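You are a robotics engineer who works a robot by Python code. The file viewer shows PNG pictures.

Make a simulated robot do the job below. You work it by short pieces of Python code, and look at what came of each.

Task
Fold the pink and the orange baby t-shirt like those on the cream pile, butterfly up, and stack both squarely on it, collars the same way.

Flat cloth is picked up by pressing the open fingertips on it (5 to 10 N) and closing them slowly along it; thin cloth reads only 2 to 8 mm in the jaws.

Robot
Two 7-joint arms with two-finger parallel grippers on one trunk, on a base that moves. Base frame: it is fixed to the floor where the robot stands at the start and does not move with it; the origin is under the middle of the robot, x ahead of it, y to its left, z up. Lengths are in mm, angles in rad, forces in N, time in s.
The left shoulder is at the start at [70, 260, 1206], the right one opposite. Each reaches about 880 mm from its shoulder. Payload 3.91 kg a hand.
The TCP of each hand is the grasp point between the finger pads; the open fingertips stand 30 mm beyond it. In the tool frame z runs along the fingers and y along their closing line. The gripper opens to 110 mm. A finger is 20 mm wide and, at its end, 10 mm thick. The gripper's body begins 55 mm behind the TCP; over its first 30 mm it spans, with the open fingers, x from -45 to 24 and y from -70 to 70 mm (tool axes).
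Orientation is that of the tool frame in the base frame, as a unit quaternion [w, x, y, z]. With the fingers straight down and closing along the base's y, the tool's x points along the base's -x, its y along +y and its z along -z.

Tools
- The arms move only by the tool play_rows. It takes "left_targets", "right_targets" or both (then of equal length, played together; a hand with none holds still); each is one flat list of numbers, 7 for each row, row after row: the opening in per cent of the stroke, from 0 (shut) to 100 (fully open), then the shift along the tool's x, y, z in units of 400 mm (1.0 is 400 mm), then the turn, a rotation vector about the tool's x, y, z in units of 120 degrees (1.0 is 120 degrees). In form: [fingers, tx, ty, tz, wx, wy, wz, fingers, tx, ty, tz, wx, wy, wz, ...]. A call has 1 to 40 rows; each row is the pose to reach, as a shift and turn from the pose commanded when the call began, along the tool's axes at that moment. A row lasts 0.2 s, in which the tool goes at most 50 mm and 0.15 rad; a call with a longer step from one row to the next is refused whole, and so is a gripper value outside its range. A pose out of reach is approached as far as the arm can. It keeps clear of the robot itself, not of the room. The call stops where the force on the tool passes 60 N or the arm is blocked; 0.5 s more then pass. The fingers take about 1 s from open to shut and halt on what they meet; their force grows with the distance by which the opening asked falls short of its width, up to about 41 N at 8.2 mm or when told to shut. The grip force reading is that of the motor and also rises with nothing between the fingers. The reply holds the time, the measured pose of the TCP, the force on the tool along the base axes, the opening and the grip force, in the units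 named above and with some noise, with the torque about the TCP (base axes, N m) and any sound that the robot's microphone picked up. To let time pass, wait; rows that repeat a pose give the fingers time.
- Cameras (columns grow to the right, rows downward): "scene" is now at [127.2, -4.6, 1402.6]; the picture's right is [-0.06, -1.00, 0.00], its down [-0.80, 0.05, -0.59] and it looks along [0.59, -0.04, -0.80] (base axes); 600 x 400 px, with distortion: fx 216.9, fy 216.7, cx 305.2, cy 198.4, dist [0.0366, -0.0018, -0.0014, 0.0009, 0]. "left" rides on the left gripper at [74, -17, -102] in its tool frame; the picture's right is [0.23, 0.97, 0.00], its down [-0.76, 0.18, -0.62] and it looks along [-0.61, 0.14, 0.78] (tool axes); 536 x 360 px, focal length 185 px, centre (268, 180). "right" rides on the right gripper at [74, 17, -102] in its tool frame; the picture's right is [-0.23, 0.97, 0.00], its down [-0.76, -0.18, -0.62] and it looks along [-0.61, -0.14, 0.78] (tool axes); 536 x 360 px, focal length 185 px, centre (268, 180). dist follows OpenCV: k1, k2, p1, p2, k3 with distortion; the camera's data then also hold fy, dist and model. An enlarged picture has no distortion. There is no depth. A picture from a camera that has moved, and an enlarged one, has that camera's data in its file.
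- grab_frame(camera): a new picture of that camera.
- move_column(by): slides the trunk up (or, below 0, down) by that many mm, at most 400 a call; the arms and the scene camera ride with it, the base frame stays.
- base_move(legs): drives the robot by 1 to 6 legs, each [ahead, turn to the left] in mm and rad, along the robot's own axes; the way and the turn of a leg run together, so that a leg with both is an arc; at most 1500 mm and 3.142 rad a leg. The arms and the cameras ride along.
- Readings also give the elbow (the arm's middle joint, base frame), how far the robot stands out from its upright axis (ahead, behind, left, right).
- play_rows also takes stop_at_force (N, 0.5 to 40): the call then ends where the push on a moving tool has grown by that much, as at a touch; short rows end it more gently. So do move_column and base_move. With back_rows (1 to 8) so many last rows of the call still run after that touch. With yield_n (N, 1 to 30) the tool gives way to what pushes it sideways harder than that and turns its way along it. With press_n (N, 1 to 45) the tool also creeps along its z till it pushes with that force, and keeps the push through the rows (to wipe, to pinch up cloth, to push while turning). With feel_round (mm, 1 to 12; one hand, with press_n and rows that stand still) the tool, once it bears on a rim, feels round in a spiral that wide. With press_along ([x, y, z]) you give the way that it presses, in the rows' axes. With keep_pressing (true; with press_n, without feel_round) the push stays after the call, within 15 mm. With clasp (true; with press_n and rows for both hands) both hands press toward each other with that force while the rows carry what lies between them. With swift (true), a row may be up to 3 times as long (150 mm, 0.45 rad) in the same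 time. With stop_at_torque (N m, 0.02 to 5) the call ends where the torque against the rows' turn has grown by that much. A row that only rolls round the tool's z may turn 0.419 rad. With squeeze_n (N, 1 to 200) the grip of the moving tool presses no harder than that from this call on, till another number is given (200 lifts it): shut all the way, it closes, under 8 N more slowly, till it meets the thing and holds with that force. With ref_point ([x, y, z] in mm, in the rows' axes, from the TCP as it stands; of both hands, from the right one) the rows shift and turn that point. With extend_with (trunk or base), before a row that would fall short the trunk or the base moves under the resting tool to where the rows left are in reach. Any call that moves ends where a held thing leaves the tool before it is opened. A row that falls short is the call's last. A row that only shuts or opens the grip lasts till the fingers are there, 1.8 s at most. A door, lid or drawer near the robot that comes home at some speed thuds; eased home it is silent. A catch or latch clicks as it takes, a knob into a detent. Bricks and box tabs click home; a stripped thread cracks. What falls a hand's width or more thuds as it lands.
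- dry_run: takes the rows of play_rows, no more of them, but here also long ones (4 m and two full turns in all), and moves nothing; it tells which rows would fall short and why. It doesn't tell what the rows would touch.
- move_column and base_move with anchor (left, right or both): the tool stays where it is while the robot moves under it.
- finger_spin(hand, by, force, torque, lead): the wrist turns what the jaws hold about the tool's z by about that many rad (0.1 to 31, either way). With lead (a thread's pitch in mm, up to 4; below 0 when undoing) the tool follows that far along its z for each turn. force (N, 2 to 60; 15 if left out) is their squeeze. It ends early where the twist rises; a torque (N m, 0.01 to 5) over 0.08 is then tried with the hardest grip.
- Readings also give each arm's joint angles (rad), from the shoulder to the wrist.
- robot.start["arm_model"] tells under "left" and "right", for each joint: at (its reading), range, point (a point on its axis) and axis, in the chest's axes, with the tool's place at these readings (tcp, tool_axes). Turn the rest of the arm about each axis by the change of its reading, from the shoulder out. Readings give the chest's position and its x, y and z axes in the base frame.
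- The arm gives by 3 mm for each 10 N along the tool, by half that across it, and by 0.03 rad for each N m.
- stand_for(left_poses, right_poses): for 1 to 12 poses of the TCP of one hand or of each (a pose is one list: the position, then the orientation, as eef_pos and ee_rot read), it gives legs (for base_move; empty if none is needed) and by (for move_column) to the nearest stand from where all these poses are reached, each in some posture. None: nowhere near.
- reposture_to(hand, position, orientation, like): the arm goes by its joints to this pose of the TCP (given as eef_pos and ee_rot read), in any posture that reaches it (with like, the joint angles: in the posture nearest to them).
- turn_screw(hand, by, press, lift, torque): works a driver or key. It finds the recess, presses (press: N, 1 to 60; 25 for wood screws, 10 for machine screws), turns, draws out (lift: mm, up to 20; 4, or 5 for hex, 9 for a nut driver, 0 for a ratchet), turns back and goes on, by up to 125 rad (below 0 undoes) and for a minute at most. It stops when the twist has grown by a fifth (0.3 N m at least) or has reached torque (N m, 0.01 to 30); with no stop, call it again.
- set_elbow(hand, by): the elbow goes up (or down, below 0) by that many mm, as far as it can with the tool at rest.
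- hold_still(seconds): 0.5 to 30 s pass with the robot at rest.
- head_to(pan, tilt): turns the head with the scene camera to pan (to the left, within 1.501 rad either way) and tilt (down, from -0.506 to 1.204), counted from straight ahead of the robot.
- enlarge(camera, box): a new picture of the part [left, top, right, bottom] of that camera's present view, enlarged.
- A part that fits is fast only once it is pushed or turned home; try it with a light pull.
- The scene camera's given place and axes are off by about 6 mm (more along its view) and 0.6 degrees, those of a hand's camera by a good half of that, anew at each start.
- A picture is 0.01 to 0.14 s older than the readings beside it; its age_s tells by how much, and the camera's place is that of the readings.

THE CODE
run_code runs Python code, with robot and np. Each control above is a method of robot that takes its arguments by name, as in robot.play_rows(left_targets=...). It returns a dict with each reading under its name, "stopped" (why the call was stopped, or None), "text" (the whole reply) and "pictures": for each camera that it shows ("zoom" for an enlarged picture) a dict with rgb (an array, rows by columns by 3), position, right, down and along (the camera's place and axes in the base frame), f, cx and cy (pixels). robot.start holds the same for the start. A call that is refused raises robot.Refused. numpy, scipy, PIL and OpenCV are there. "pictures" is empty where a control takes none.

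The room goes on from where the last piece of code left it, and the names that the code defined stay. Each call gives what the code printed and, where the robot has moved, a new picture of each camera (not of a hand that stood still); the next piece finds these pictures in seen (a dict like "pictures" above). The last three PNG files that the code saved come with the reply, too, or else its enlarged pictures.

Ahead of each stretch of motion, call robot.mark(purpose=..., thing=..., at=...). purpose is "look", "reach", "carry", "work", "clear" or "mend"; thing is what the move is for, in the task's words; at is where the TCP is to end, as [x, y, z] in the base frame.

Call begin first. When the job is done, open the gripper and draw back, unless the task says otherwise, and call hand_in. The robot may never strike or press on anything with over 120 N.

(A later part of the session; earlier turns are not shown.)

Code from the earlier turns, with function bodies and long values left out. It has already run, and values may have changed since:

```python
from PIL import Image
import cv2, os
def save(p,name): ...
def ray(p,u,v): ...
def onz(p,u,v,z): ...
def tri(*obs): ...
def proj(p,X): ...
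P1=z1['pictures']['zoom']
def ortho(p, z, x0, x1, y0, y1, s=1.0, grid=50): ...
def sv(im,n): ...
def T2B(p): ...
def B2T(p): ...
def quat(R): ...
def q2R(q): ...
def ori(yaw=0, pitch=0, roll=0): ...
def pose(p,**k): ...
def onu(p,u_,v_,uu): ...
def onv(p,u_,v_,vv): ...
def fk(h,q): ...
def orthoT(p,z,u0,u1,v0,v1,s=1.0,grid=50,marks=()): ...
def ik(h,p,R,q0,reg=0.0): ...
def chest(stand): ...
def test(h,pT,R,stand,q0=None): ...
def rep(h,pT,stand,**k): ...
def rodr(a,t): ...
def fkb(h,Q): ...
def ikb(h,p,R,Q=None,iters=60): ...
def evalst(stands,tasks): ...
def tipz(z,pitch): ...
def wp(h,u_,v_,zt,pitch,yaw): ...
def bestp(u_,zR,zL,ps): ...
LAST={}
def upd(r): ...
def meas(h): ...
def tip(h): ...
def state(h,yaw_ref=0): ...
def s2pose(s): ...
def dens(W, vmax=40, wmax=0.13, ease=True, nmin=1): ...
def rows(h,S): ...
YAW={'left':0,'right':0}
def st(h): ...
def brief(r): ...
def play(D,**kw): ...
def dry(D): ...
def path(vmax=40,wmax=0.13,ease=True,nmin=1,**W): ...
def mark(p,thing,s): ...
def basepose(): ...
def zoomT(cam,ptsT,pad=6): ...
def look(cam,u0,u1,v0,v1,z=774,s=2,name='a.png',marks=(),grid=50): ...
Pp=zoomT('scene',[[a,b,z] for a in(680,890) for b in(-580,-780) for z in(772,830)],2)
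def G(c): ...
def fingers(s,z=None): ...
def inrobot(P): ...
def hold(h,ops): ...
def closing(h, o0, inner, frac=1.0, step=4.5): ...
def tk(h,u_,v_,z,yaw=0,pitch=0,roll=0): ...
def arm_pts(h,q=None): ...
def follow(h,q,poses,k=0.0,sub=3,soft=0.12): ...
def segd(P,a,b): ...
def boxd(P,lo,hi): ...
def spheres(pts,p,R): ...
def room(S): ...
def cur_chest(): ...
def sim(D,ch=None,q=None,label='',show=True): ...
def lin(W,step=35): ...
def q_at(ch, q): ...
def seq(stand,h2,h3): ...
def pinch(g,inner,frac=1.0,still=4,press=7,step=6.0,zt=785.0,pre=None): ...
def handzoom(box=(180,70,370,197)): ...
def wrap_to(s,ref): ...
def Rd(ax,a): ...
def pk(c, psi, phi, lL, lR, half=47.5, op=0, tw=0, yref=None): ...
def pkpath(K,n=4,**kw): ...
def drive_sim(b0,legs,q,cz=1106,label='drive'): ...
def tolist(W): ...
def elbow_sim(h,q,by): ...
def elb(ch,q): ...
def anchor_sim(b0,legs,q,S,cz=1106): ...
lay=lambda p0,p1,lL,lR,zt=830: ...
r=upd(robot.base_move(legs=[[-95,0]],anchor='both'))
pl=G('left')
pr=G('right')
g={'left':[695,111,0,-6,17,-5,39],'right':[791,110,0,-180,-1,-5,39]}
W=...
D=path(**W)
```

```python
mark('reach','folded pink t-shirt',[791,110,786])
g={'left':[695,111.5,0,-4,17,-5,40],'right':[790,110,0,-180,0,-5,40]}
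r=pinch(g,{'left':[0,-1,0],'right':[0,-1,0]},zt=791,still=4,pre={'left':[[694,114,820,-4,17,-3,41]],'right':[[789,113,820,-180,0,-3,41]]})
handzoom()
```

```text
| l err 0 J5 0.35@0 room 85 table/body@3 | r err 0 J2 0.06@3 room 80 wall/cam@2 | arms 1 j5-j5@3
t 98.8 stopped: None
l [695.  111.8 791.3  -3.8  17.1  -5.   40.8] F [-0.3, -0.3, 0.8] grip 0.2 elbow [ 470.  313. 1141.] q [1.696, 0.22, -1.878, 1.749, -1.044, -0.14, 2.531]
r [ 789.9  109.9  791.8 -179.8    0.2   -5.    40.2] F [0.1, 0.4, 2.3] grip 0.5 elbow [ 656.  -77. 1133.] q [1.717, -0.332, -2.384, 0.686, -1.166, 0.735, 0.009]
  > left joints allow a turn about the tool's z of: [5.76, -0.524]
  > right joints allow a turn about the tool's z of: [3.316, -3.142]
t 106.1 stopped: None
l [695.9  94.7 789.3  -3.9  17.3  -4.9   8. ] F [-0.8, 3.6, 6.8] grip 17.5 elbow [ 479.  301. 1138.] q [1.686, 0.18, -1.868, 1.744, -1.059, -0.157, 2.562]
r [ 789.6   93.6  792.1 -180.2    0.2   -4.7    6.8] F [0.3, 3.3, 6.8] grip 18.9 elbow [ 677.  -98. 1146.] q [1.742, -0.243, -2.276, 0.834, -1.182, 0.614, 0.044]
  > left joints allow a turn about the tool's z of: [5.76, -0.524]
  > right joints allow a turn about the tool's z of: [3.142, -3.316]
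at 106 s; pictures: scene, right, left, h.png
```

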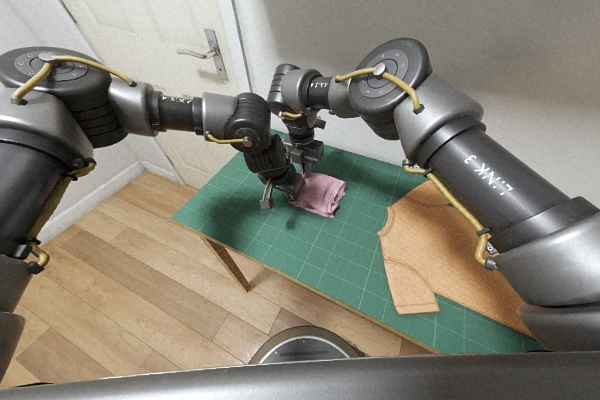

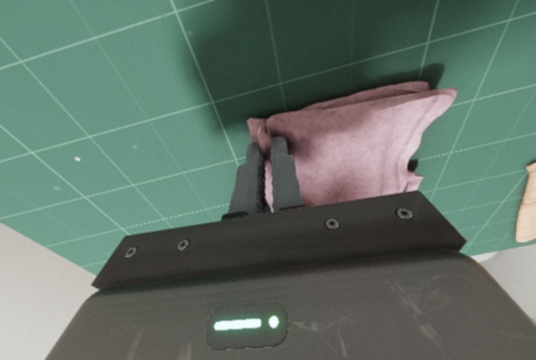

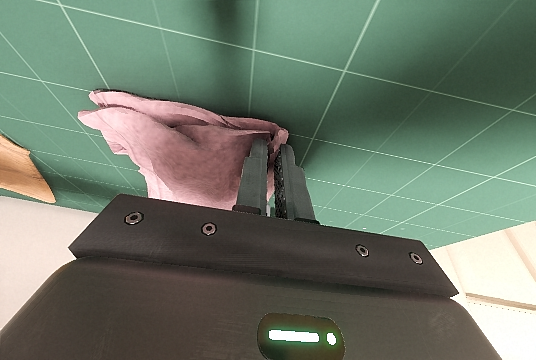

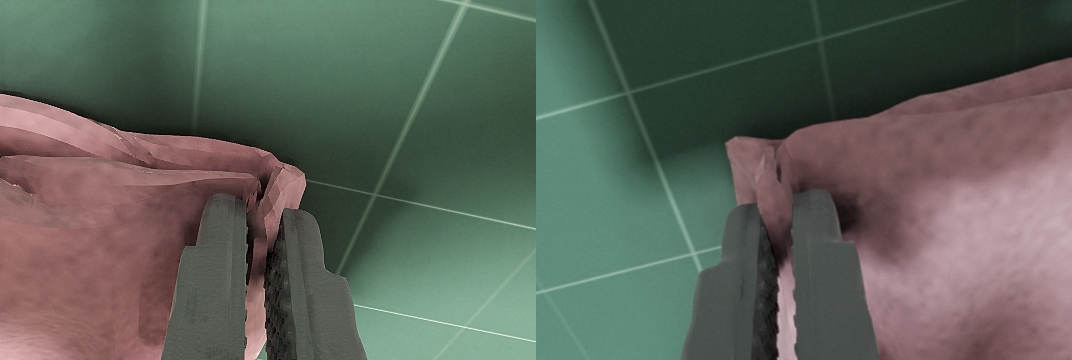

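```python
W=pkpath([[743,94,791,90,-5,17,0],[743,85,880,83,18,19,2],[740,110,1000,68,50,25,9]],tw=-4,half=47.5)
W={h:W[h][1:] for h in W}
D=path(vmax=30,**W);sim(D);d=dry(D)
if 'every row' in d['text']:
    mark('carry','folded pink t-shirt',D['right'][-1]);r=play(D)
    save(zoomT('scene',[[a,b,z] for a in(640,840) for b in(20,190) for z in(800,1020)],2),'b.png')
```

```text
| l err 0 J5 0.15@5 room 98 table/body@0 | r err 0 J2 0.24@0 room 74 bracket/elbow@9 | arms 13 j5-j5@0
10 rows: every row is in reach
t 109.0 stopped: None
l [697.2 126.  996.3 -22.7  40.4  39.7   7.2] F [-1.8, 0.1, -1.7] grip 13.6 elbow [ 452.  116. 1354.] q [2.375, -0.225, -2.136, 2.091, -1.25, -0.297, 2.658]
r [ 784.6   91.3  997.8 -195.3   24.9   45.1    6.2] F [-0.8, 0.2, -0.1] grip 16.4 elbow [ 765. -305. 1238.] q [1.965, 0.375, -1.759, 1.983, -0.995, -0.471, 0.949]
  > left joints allow a turn about the tool's z of: [1.745, -0.349]
  > right joints allow a turn about the tool's z of: [2.094, -4.189]
at 109 s; pictures: scene, right, left, b.png
```

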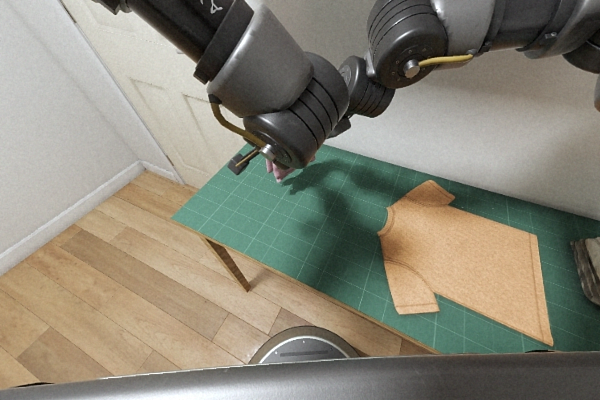

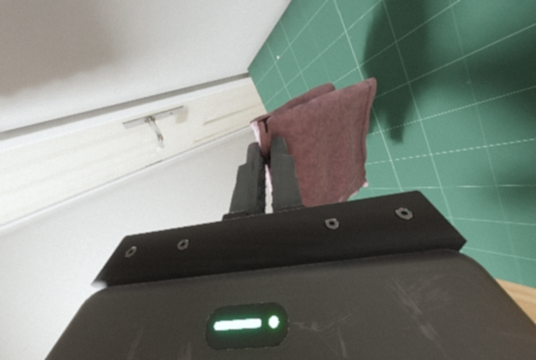

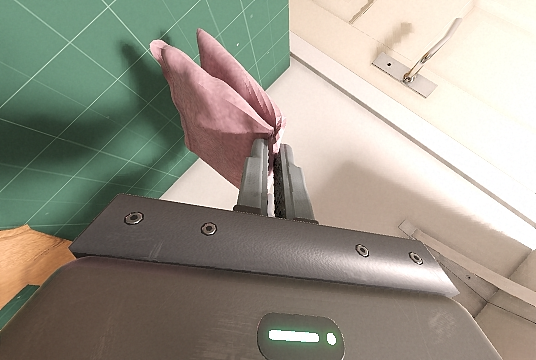

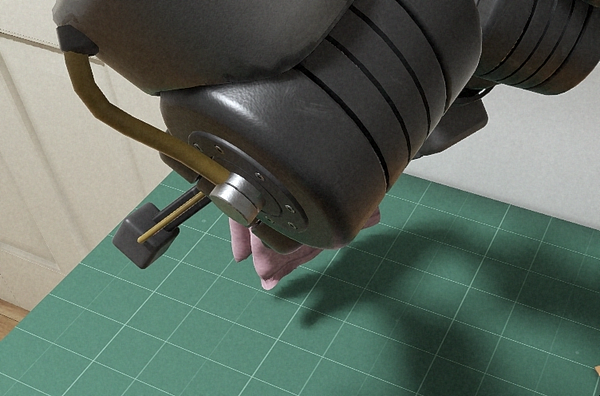

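```python
mark('look','cream pile',st('right'))
r=upd(robot.head_to(pan=-0.35,tilt=0.92))
Pq=zoomT('scene',[[a,b,z] for a in(680,900) for b in(-570,-790) for z in(772,830)],2);save(Pq,'a.png')
print(B2T(Pq['position']),B2T(Pp['position']),B2T(P1['position']))
sv(orthoT(Pq,772,660,960,-850,-550,3),'b.png')
```

```text
[ 351.54 -139.49 1302.  ] [ 185.89   23.35 1404.  ] [ 124.51  -26.42 1402.6 ]
at 110 s; pictures: scene, a.png, b.png
```

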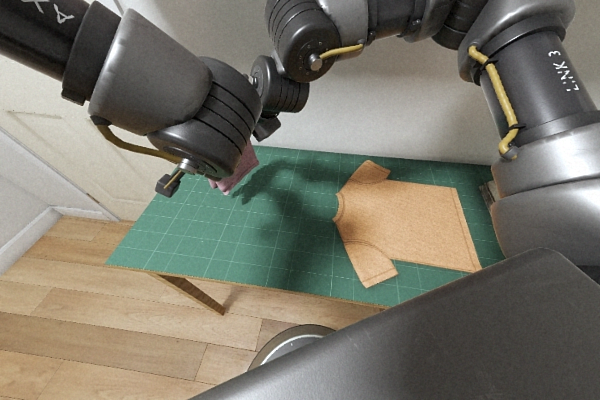

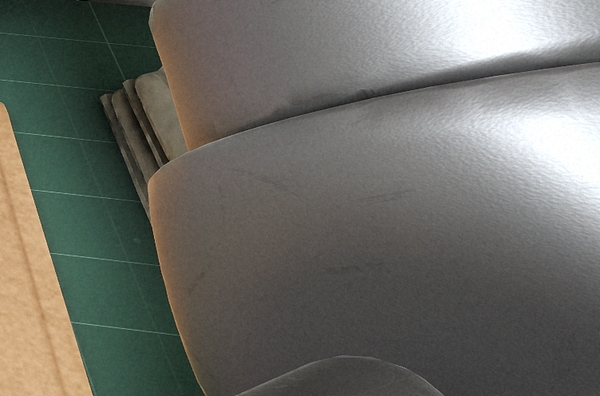

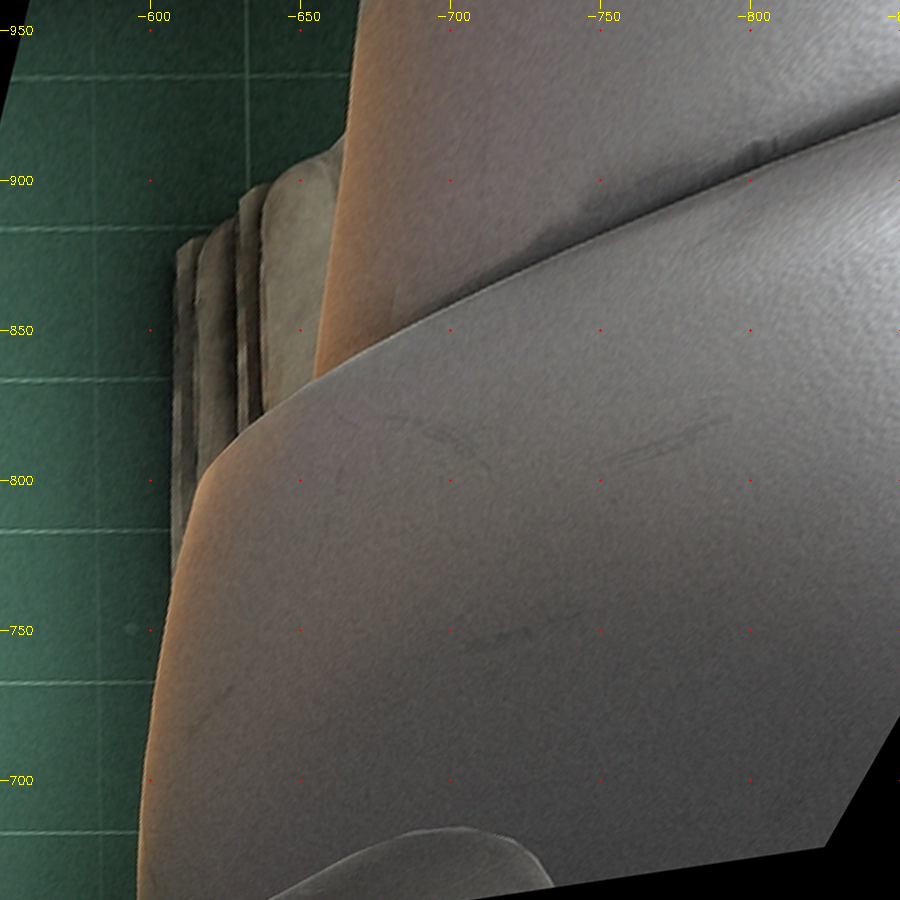

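```python
q={h:LAST[h+'_joint angles'] for h in('left','right')}
ch=drive_sim(basepose(),[[0,np.radians(-67)]],q)
mark('carry','folded pink t-shirt',[700,-528,1000])
r=upd(robot.base_move(legs=[[0,np.radians(-30)]]));YAW['left']-=30;YAW['right']-=30;brief(r);print(basepose())
Pq=zoomT('scene',[[a,b,z] for a in(680,900) for b in(-570,-790) for z in(772,830)],2);save(Pq,'a.png')
print(B2T(Pq['position']))
sv(orthoT(Pq,772,660,960,-850,-550,3),'b.png')
```

```text
drive -> [ 233. -171.  -38.] (56, 'left shelf/elbow', -23)
t 112.9 stopped: None
l [ 785.3 -144.7  996.6  -63.    53.4    9.4    7.2] F [-1.6, 1.3, -1.6] grip 13.6 elbow [ 567.  -30. 1354.] q [2.374, -0.22, -2.136, 2.093, -1.25, -0.3, 2.655]
r [ 843.8 -218.6  997.6 -224.2   43.5   28.7    6.2] F [-0.6, 0.6, -0.2] grip 16.6 elbow [ 631. -554. 1237.] q [1.962, 0.375, -1.758, 1.984, -0.995, -0.478, 0.953]
[ 229.91 -171.53   -1.03]
[ 353.2  -204.34 1302.  ]
at 113 s; pictures: scene, right, left, a.png, b.png
```

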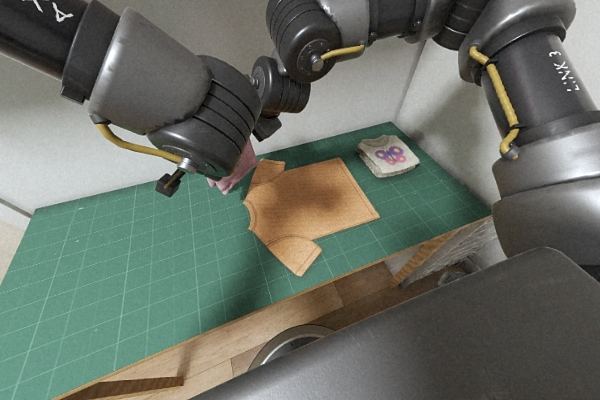

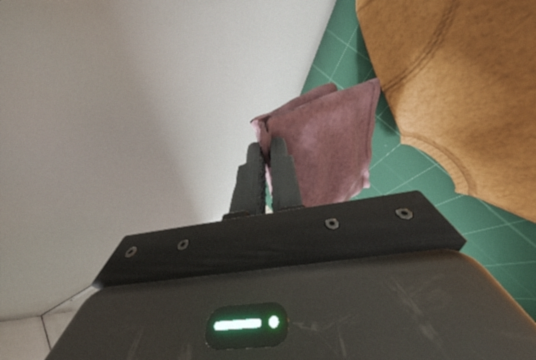

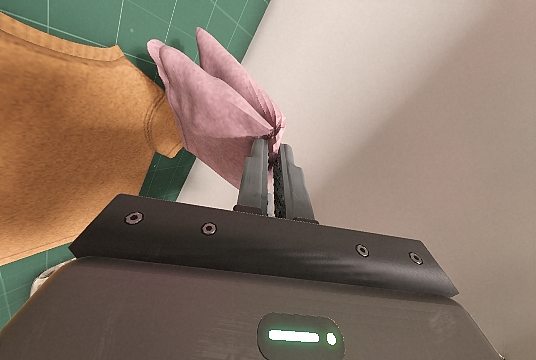

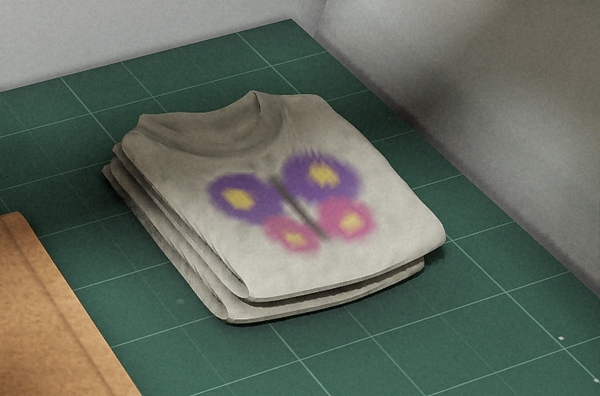

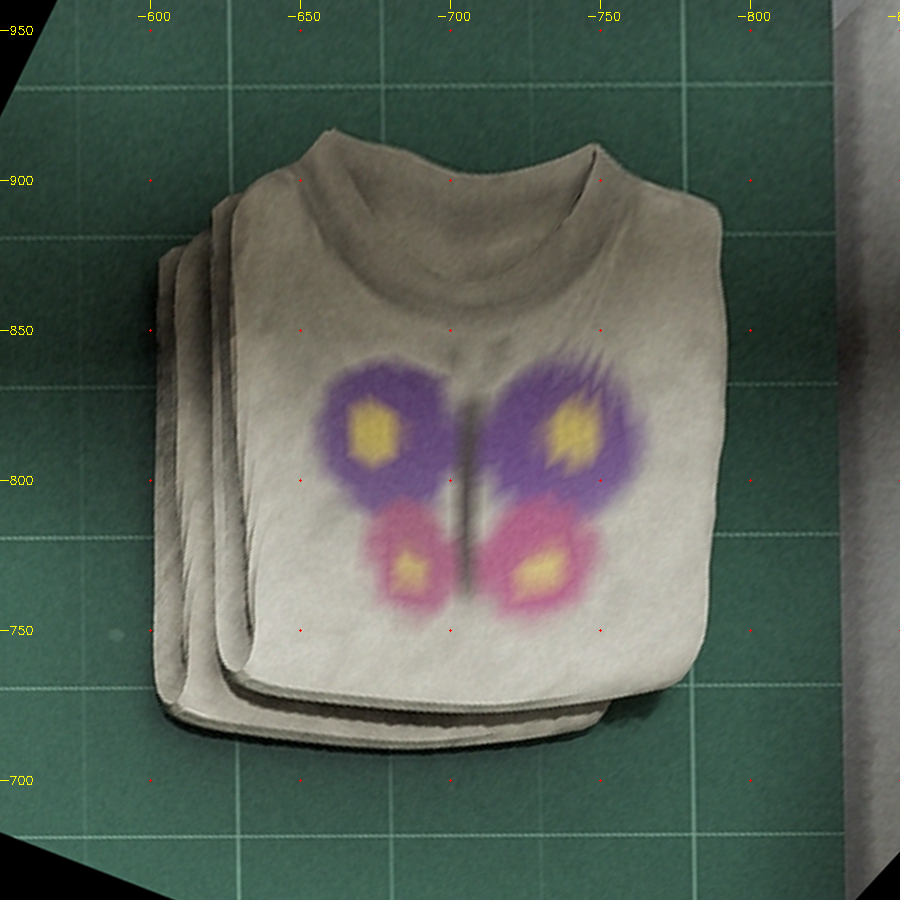

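```python
def gridfix(p,u0,u1,v0,v1,z=781):
    # shift a scene picture's camera so that the mat's grid falls on u=532+50k, v=25+50k
    p=dict(p);p['position']=np.array(p['position'],float)+[0,0,9]
    im=orthoT(p,z,u0,u1,v0,v1,2,0).astype(float);g=im[...,1];m=(im[...,1]>im[...,0]*1.25)&(im[...,1]>im[...,2]*1.02)
    m=cv2.erode(m.astype(np.uint8),np.ones((9,9)))>0
    hp=(g-cv2.GaussianBlur(g,(0,0),4))*m
    us=u1-np.arange(im.shape[0])/2;vs=v1-np.arange(im.shape[1])/2
    sh=np.arange(-20,20,.5);su=[np.interp(np.arange(532,990,50)+s,us[::-1],hp.sum(1)[::-1],0,0).sum() for s in sh];sv_=[np.interp(np.arange(-825,380,50)+s,vs[::-1],hp.sum(0)[::-1],0,0).sum() for s in sh]
    du,dv=sh[np.argmax(su)],sh[np.argmax(sv_)];p['position']=p['position']-T2B([du,dv,0]);p['fix']=(du,dv);return p
F=[gridfix(p,660,960,-820,-550) for p in(P1,Pp,Pq)];print([f['fix'] for f in F])
feat={'spot R':[(352,190),(339,187),(323,175)],'spot L':[(260,205),(229,172),(236,198)],'pink R':[(376,235),(354,238),(351,221)],'pink L':[(314,246),(283,230),(296,238)],'tip L':[(166,119),(140,60),(141,114)],'tip R':[(288,106),(281,78),(255,91)],'fold L':[(258,298),(205,262),(248,298)],'fold R':[(474,262),(468,290),(444,238)]}
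for k,v in feat.items():
    X,e=tri(*[(f,*a) for f,a in zip(F,v)]);print(k,B2T(X).round(),np.round(e,1))
sv(orthoT(F[2],808,660,940,-800,-560,3,grid=20),'a.png')
pl=G('left');pr=G('right')
cj=(tip('left')+tip('right'))/2;print('jaws',cj)
print('hem corner L?',B2T(tri((pl,152,42),(pr,367,185))[0])-cj)
handzoom((130,10,400,210))
```

```text
[(np.float64(-1.0), np.float64(-2.5)), (np.float64(2.5), np.float64(-8.5)), (np.float64(-0.5), np.float64(-2.0))]
spot R [ 776. -694.  825.] [0.8 1.9 1.3]
spot L [ 778. -634.  823.] [0.3 1.4 1.6]
pink R [ 738. -689.  821.] [0.7 1.3 0.7]
pink L [ 735. -646.  824.] [1.1 1.4 0.9]
tip L [ 884. -631.  812.] [0.4 0.2 0.5]
tip R [ 879. -716.  812.] [0.6 1.  0.9]
fold L [ 709. -598.  817.] [0.9 1.1 0.8]
fold R [ 708. -735.  818.] [1.3 1.4 0.7]
jaws [ 814.58 -181.64  997.08]
hem corner L? [ -44.95   45.95 -144.97]
at 114 s; pictures: a.png, h.png
```

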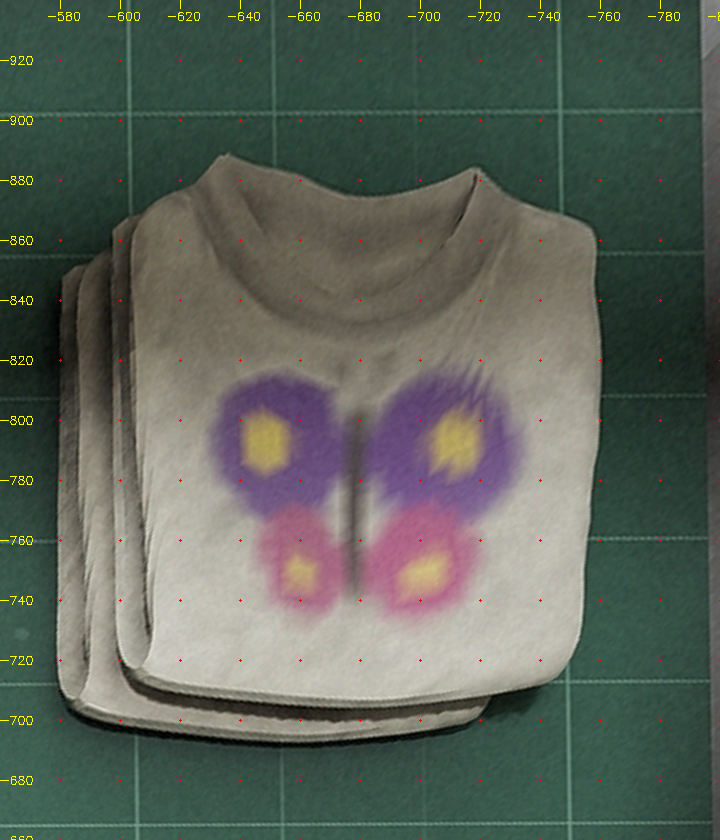

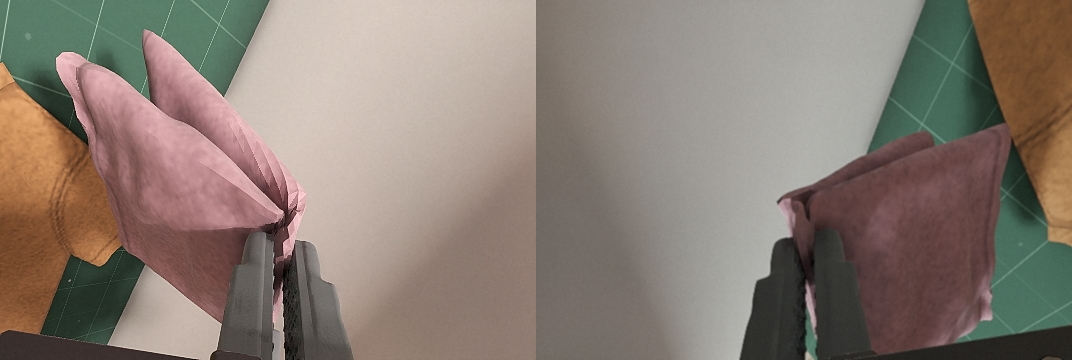

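```python
mark('carry','folded pink t-shirt',[700,-528,1000])
r=upd(robot.base_move(legs=[[0,np.radians(-38)]]));YAW['left']-=38;YAW['right']-=38;brief(r);print(basepose())
c0=(tip('left')+tip('right'))/2;dl=tip('left')-tip('right');psi0=np.degrees(np.arctan2(-dl[0],dl[1]));print(c0,psi0)
K=[[*c0,psi0,50,25,9],[805,-625,993,0,53,25,9],[885,-672,985,-1,54,25,9]]
W=pkpath(K,tw=-4);W={h:W[h][1:] for h in W}
D=path(vmax=32,**W);q=sim(D);d=dry(D)
KL=[K[-1],[888,-672,958,-1,54,25,9],[824,-672,922,-1,52,25,9],[775,-671,884,-1,50,25,9],[735,-671,843,-1,48,25,9]]
W2=pkpath(KL,tw=-4);sim(tolist(W2),None,q,'lay')
D2=path(vmax=45,**{h:W[h]+W2[h][1:] for h in W});dry(D2)
```

```text
t 117.0 stopped: None
l [ 680.  -501.5  996.8 -121.6   43.3  -36.3    7.2] F [-0.7, 2.0, -1.5] grip 13.6 elbow [ 584. -275. 1354.] q [2.374, -0.22, -2.135, 2.093, -1.251, -0.3, 2.655]
r [ 678.7 -595.3  997.7 -281.5   48.9  -14.4    6.2] F [0.1, 0.3, -0.3] grip 16.2 elbow [ 302. -721. 1237.] q [1.962, 0.375, -1.758, 1.986, -0.997, -0.478, 0.955]
[ 235.25 -176.42  -40.05]
[ 679.36 -548.42  997.26] -0.8250340877179871
 | l err 0 J2 0.19@0 room 43 shelf/elbow@4 | r err 0 J2 0.43@9 room 30 tall/cam@9 | arms 34 body-body@0
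10 rows: every row is in reach
lay | l err 0 J2 0.18@16 room 70 table/body@16 | r err 0 J2 0.42@3 room 30 tall/cam@8 | arms 34 body-body@7
12 rows: every row is in reach
at 117 s; pictures: scene, right, left
```

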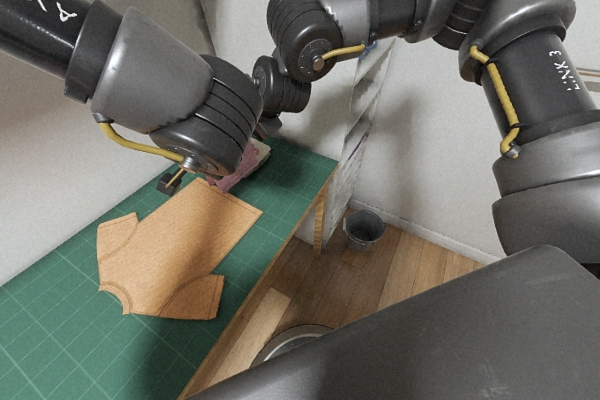

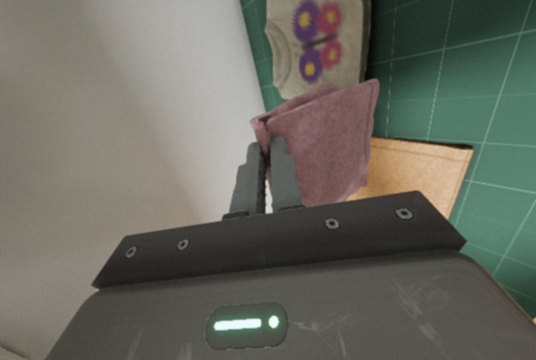

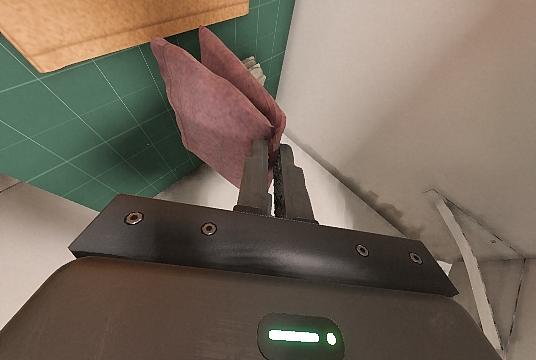

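```python
mark('carry','folded pink t-shirt',D['right'][-1]);r=play(D)
pl=G('left');pr=G('right')
sv(np.hstack([orthoT(pl,815,660,980,-800,-540,2.2,grid=20),orthoT(pr,815,660,980,-800,-540,2.2,grid=20)]),'a.png')
save(zoomT('scene',[[a,b,z] for a in(680,920) for b in(-570,-790) for z in(772,990)],2),'b.png')
```

```text
t 119.7 stopped: None
l [ 886.3 -623.9  984.5 -125.2   46.6  -39.2    7.2] F [-0.9, 1.9, -2.1] grip 13.6 elbow [ 699. -279. 1233.] q [1.967, -0.028, -2.159, 1.225, -0.995, -0.433, 1.665]
r [ 885.  -718.5  984.7 -283.3   52.5  -16.     6.2] F [0.0, 0.7, 0.1] grip 15.8 elbow [ 416. -644. 1161.] q [1.742, 0.023, -1.82, 0.77, -0.616, -0.014, 0.264]
  > left joints allow a turn about the tool's z of: [2.967, -2.618]
  > right joints allow a turn about the tool's z of: [5.061, -3.84]
at 120 s; pictures: scene, right, left, a.png, b.png
```

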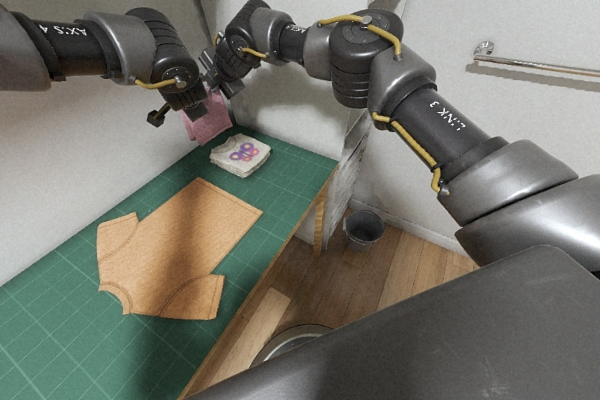

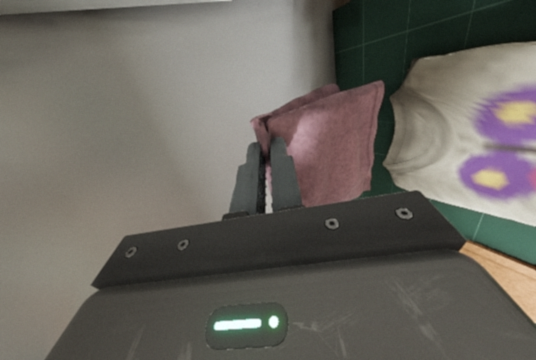

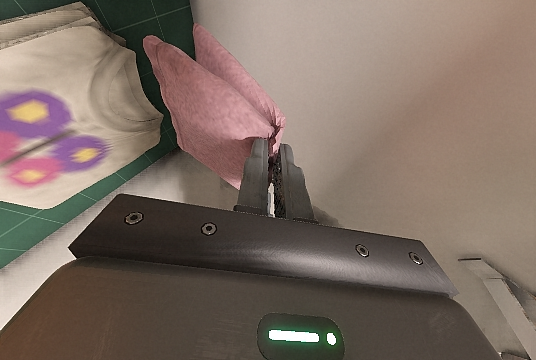

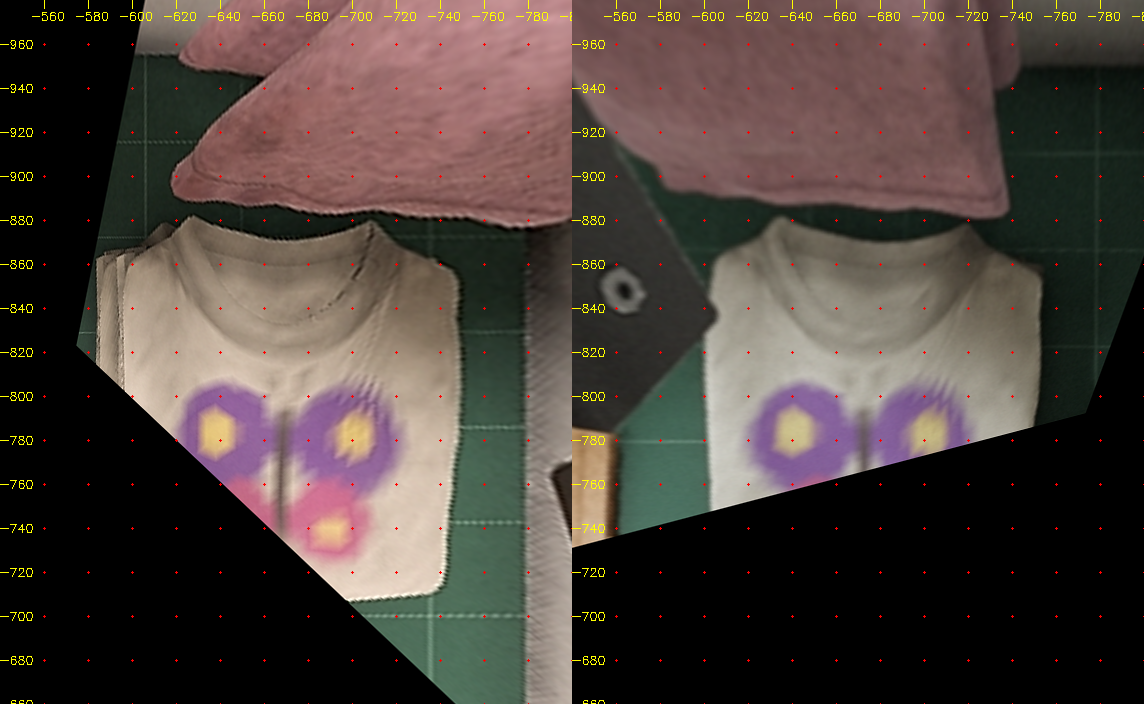

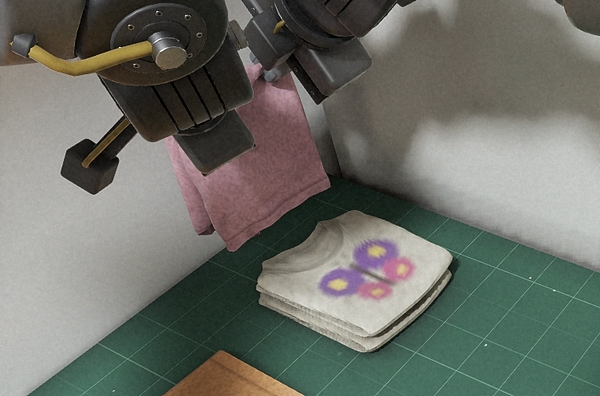

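```python
KL=[[885,-672,985,-1,54,25,9],[890,-672,947,-1,54,25,9],[836,-672,922,-1,53,25,9],[785,-672,887,-1,52,25,9],[741,-671,845,-1,52,25,9]]
W=pkpath(KL,tw=-3);W={h:W[h][1:] for h in W}
D=path(vmax=20,**W);sim(D);d=dry(D)
if 'every row' in d['text']:
    mark('carry','folded pink t-shirt',D['right'][-1]);r=play(D)
    pl=G('left');pr=G('right')
    sv(np.hstack([pl['rgb'],pr['rgb']]).astype(np.uint8),'a.png')
    save(zoomT('scene',[[a,b,z] for a in(680,920) for b in(-570,-790) for z in(772,880)],2),'b.png')
```

```text
| l err 0 J2 0.17@12 room 65 table/body@12 | r err 0 J2 0.41@1 room 30 tall/cam@8 | arms 35 body-body@0
13 rows: every row is in reach
t 125.2 stopped: None
l [ 741.6 -623.8  845.3 -122.3   44.7  -37.7    7.2] F [-0.3, 1.8, -1.5] grip 13.5 elbow [ 649. -342. 1154.] q [1.756, -0.244, -2.14, 1.375, -1.237, -0.658, 2.121]
r [ 740.8 -718.6  844.  -283.2   51.1  -16.1    6.2] F [-0.1, 1.0, 0.5] grip 15.8 elbow [ 300. -751. 1105.] q [1.602, 0.44, -1.918, 1.527, -0.426, -0.445, 0.307]
  > left joints allow a turn about the tool's z of: [1.396, -1.047]
  > right joints allow a turn about the tool's z of: [4.538, -3.665]
at 125 s; pictures: scene, right, left, a.png, b.png
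```

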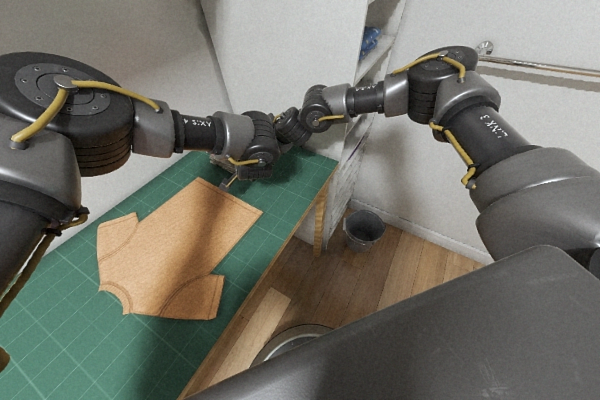

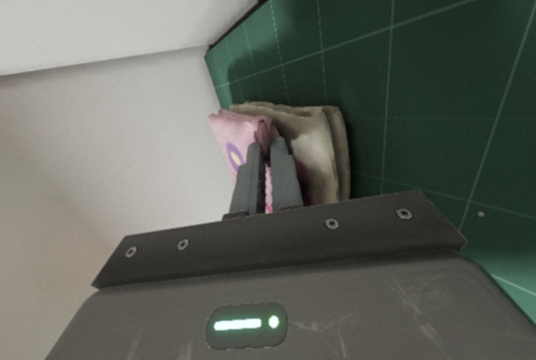

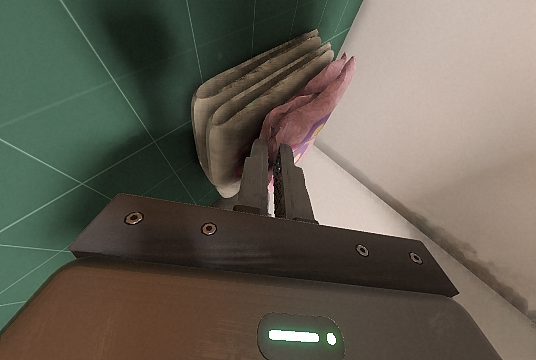

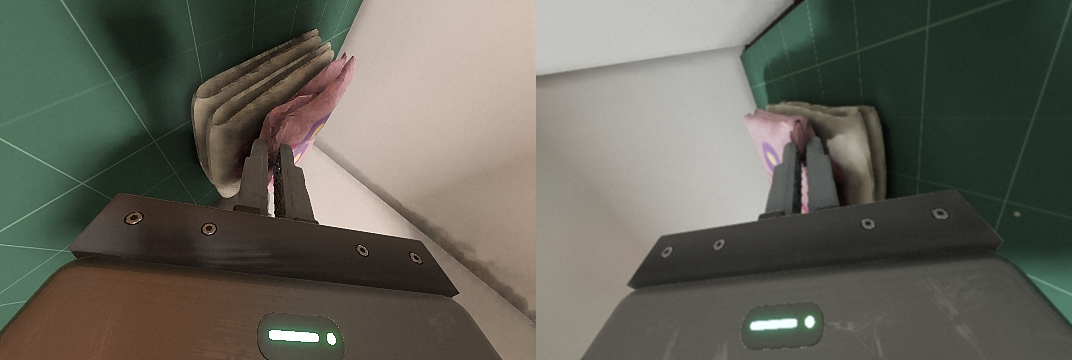

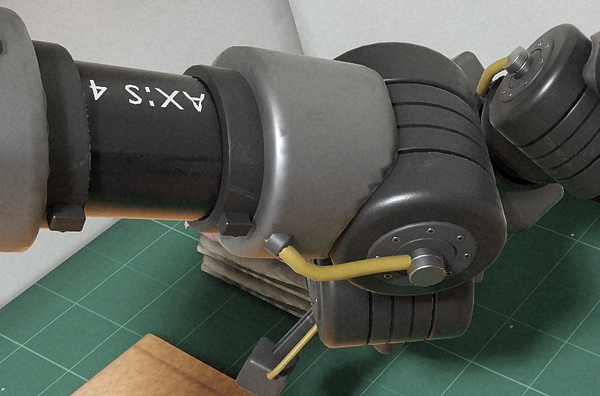

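```python
zl=robot.enlarge(camera='left',box=[170,15,380,210])['pictures']['zoom'];zr=robot.enlarge(camera='right',box=[190,80,370,215])['pictures']['zoom']
print(B2T(zl['position']),B2T(zr['position']))
sv(np.hstack([orthoT(pl,835,680,920,-780,-570,3,grid=20),orthoT(pr,835,680,920,-780,-570,3,grid=20)]),'a.png');save(zl,'b.png');save(zr,'c.png')
```

```text
[ 666.44 -498.54  888.7 ] [ 617.   -768.16  916.7 ]
at 125 s; pictures: a.png, b.png, c.png
```

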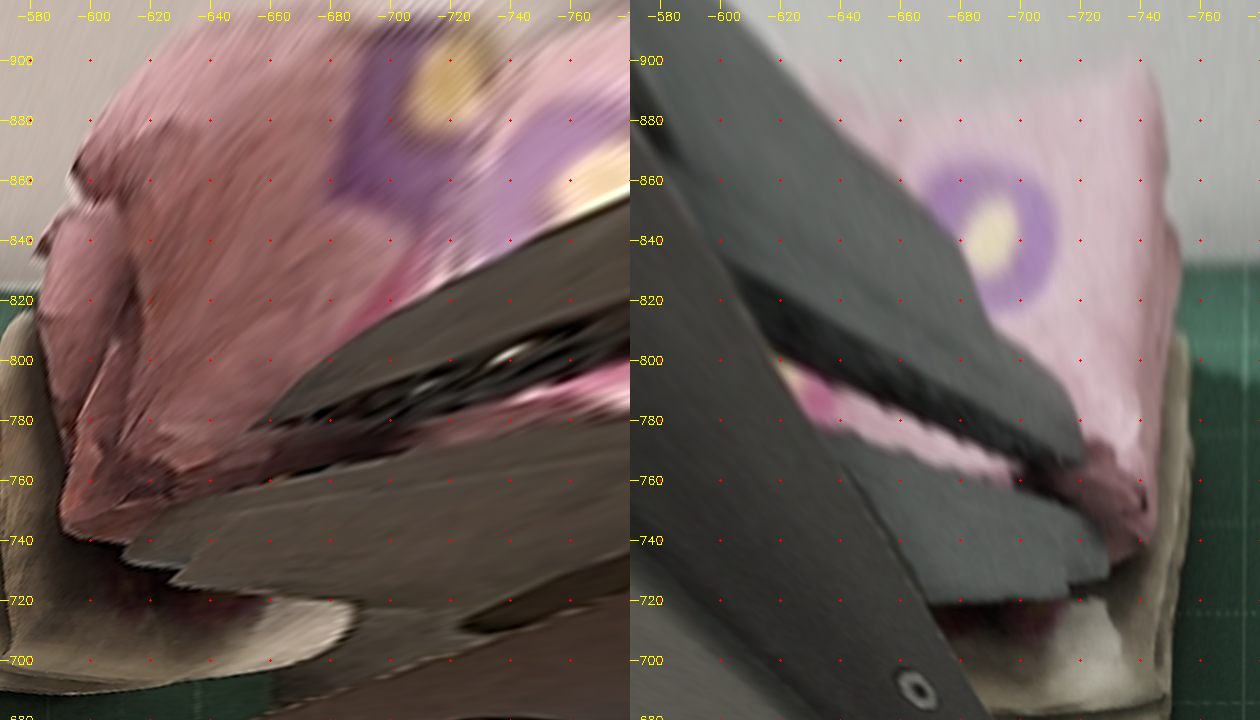

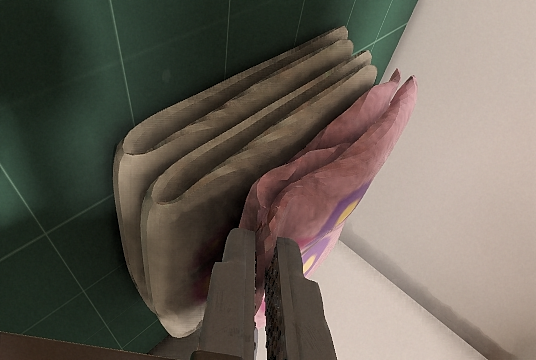

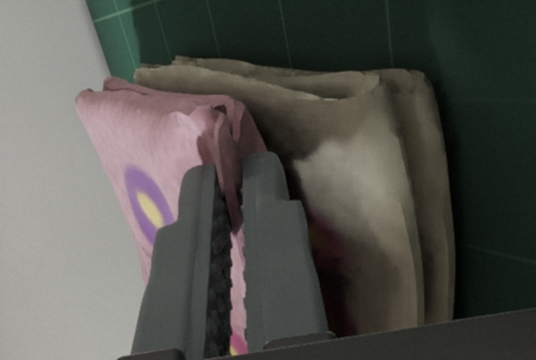

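```python
KR=[([738,-671,844],0),([739,-671,847],15),([738,-671,851],25),([726,-671,857],28),([705,-670,868],30),([680,-665,888],32),([662,-650,912],33),([655,-630,925],33)]
D={h:np.array([pk(c,-1,52-max(0,i-4)*4,25,9,op=o,tw=-3)[h] for i,(c,o) in enumerate(KR)]) for h in('left','right')}
sim(D);d=dry(D)
if 'every row' in d['text']:
    mark('clear','folded pink t-shirt',D['right'][-1]);r=play(D)
    pl=G('left');pr=G('right')
    sv(np.hstack([orthoT(pl,835,680,920,-780,-570,3,grid=20),orthoT(pr,835,680,920,-780,-570,3,grid=20)]),'a.png')
print(sorted(os.listdir('.'))[-40:])
```

```text
| l err 0 J5 0.08@6 room 64 table/body@0 | r err 0 J5 0.55@7 room 31 tall/cam@3 | arms 35 body-body@4
8 rows: every row is in reach
t 127.3 stopped: None
l [ 655.3 -581.6  925.3 -114.1   35.1  -32.3   31.6] F [-0.8, 2.6, -0.9] grip 0.0 elbow [ 625. -319. 1262.] q [2.063, -0.237, -2.019, 1.737, -1.29, -0.346, 2.447]
r [ 654.6 -677.1  925.5 -278.9   38.9  -12.4   32.2] F [0.7, 0.0, 0.3] grip 0.0 elbow [ 273. -750. 1201.] q [1.881, 0.49, -1.857, 1.848, -0.922, -0.335, 0.693]
  > left joints allow a turn about the tool's z of: [1.745, -0.524]
  > right joints allow a turn about the tool's z of: [2.443, -3.84]
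['.link', '.mark', '.new', '.shown', 'a.png', 'b.png', 'c.png', 'h.png', 'now.json', 'pics', 'printed.txt']
at 127 s; pictures: scene, right, left, a.png
```

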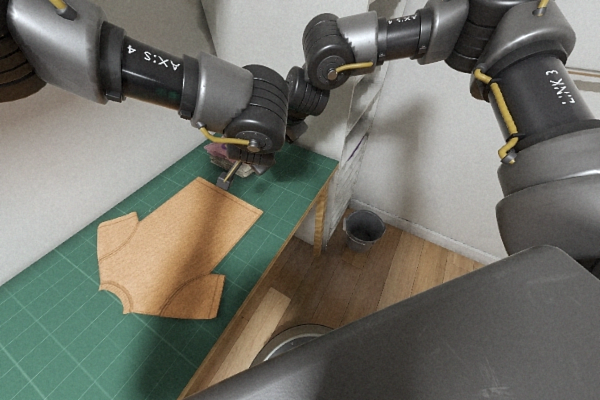

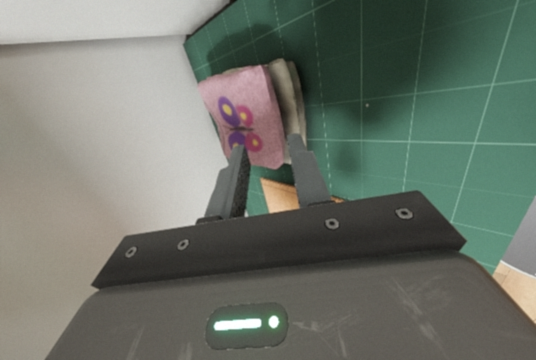

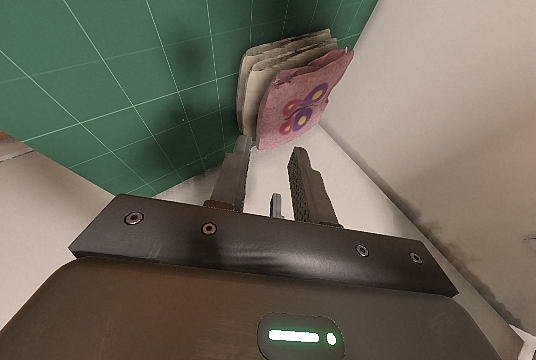

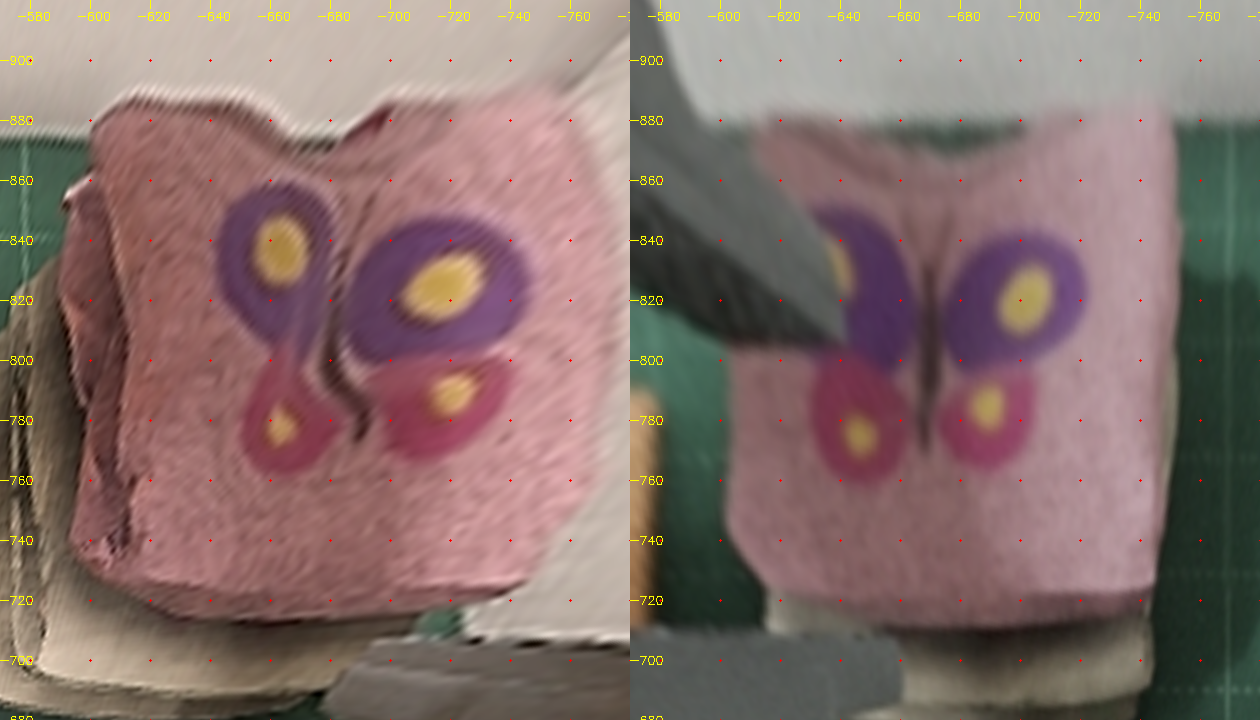

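```python
fs=sorted(os.listdir('pics'));print(len(fs),fs[-45:])
im=Image.open('pics/'+[f for f in fs if 'left' in f][-1]);print(im.info)
```

```text
484 ['217_right.png', '217_scene.json', '217_scene.png', '219_left.json', '219_left.png', '220_right.json', '220_right.png', '221_scene.json', '221_scene.png', '222_zoom.json', '222_zoom.png', '223_left.json', '223_left.png', '223_right.json', '223_right.png', '223_scene.json', '223_scene.png', '226_left.json', '226_left.png', '227_right.json', '227_right.png', '228_scene.json', '228_scene.png', '229_zoom.json', '229_zoom.png', '230_left.json', '230_left.png', '230_right.json', '230_right.png', '230_scene.json', '230_scene.png', '231_zoom.json', '231_zoom.png', '232_zoom.json', '232_zoom.png', '235_left.json', '235_left.png', '236_right.json', '236_right.png', '237_left.json', '237_left.png', '237_right.json', '237_right.png', '237_scene.json', '237_scene.png']
{}
at 127 s; pictures: none, as the robot has not moved
```

```python
import json
def loadp(n):
    j=json.load(open('pics/'+n+'.json'));p={k:(np.array(v,float) if isinstance(v,list) else v) for k,v in j.items()};p['rgb']=np.array(Image.open('pics/'+n+'.png').convert('RGB'));return p
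print(open('pics/217_left.json').read())
A=loadp('217_left');B=loadp('223_left')
ca=cv2.resize(A['rgb'][160:260,390:490],None,fx=6,fy=6,interpolation=cv2.INTER_CUBIC);cb=cv2.resize(B['rgb'][230:330,436:536],None,fx=6,fy=6,interpolation=cv2.INTER_CUBIC)
sv(np.hstack([ca,cb]),'a.png')
```

```text
{"position": [663.1, -265.9, 1043.9], "right": [0.6585, 0.2495, 0.71], "down": [-0.5229, -0.5268, 0.6701], "along": [0.5412, -0.8126, -0.2165], "f": 185.4, "cx": 268.0, "cy": 180.0, "age_s": 0.097}
at 127 s; pictures: a.png
```

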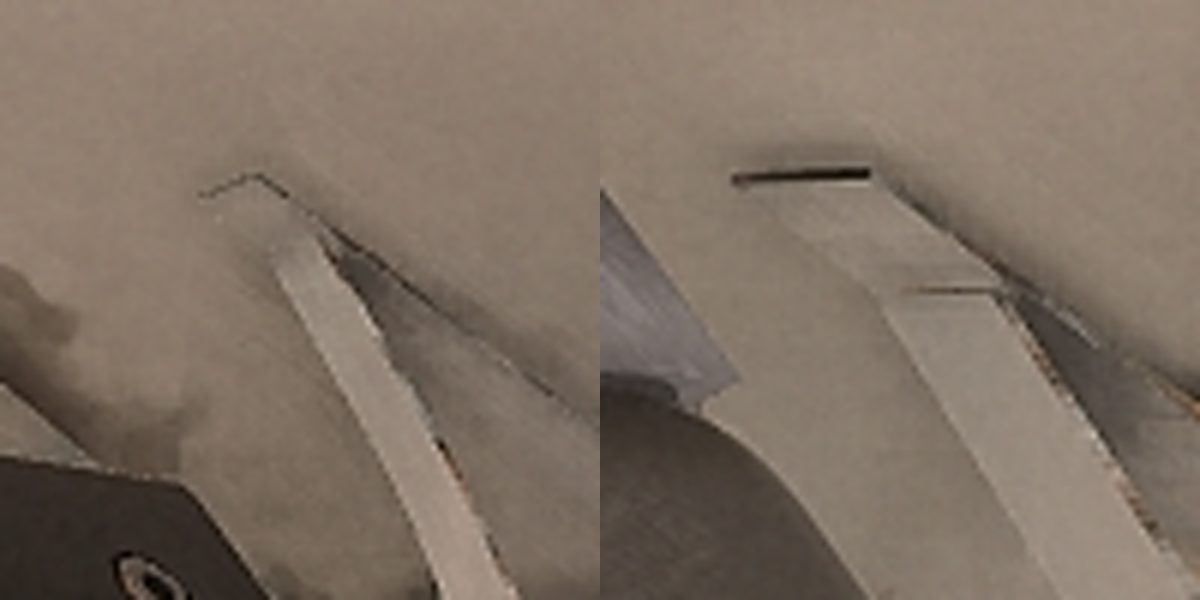

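```python
for a,b in(((200,197),(735,183)),((256,177),(869,176))):
    X,e=tri((A,390+a[0]/6-.4,160+a[1]/6-.4),(B,436+(b[0]-600)/6-.4,230+b[1]/6-.4));print(B2T(X),e)
Po=gridfix(zoomT('scene',[[a,b,773] for a in(480,980) for b in(-580,-140)]),490,970,-580,-140);print(Po['fix'])
sv(orthoT(Po,782.5,480,980,-580,-140,2),'a.png')
```

```text
[ 976.27 -698.6  1210.95] [0.6810164696698365, 0.6810164696697583]
[ 978.85 -679.52 1213.35] [0.11447906409010172, 0.11447906409024815]
(np.float64(0.0), np.float64(2.5))
at 127 s; pictures: a.png
```

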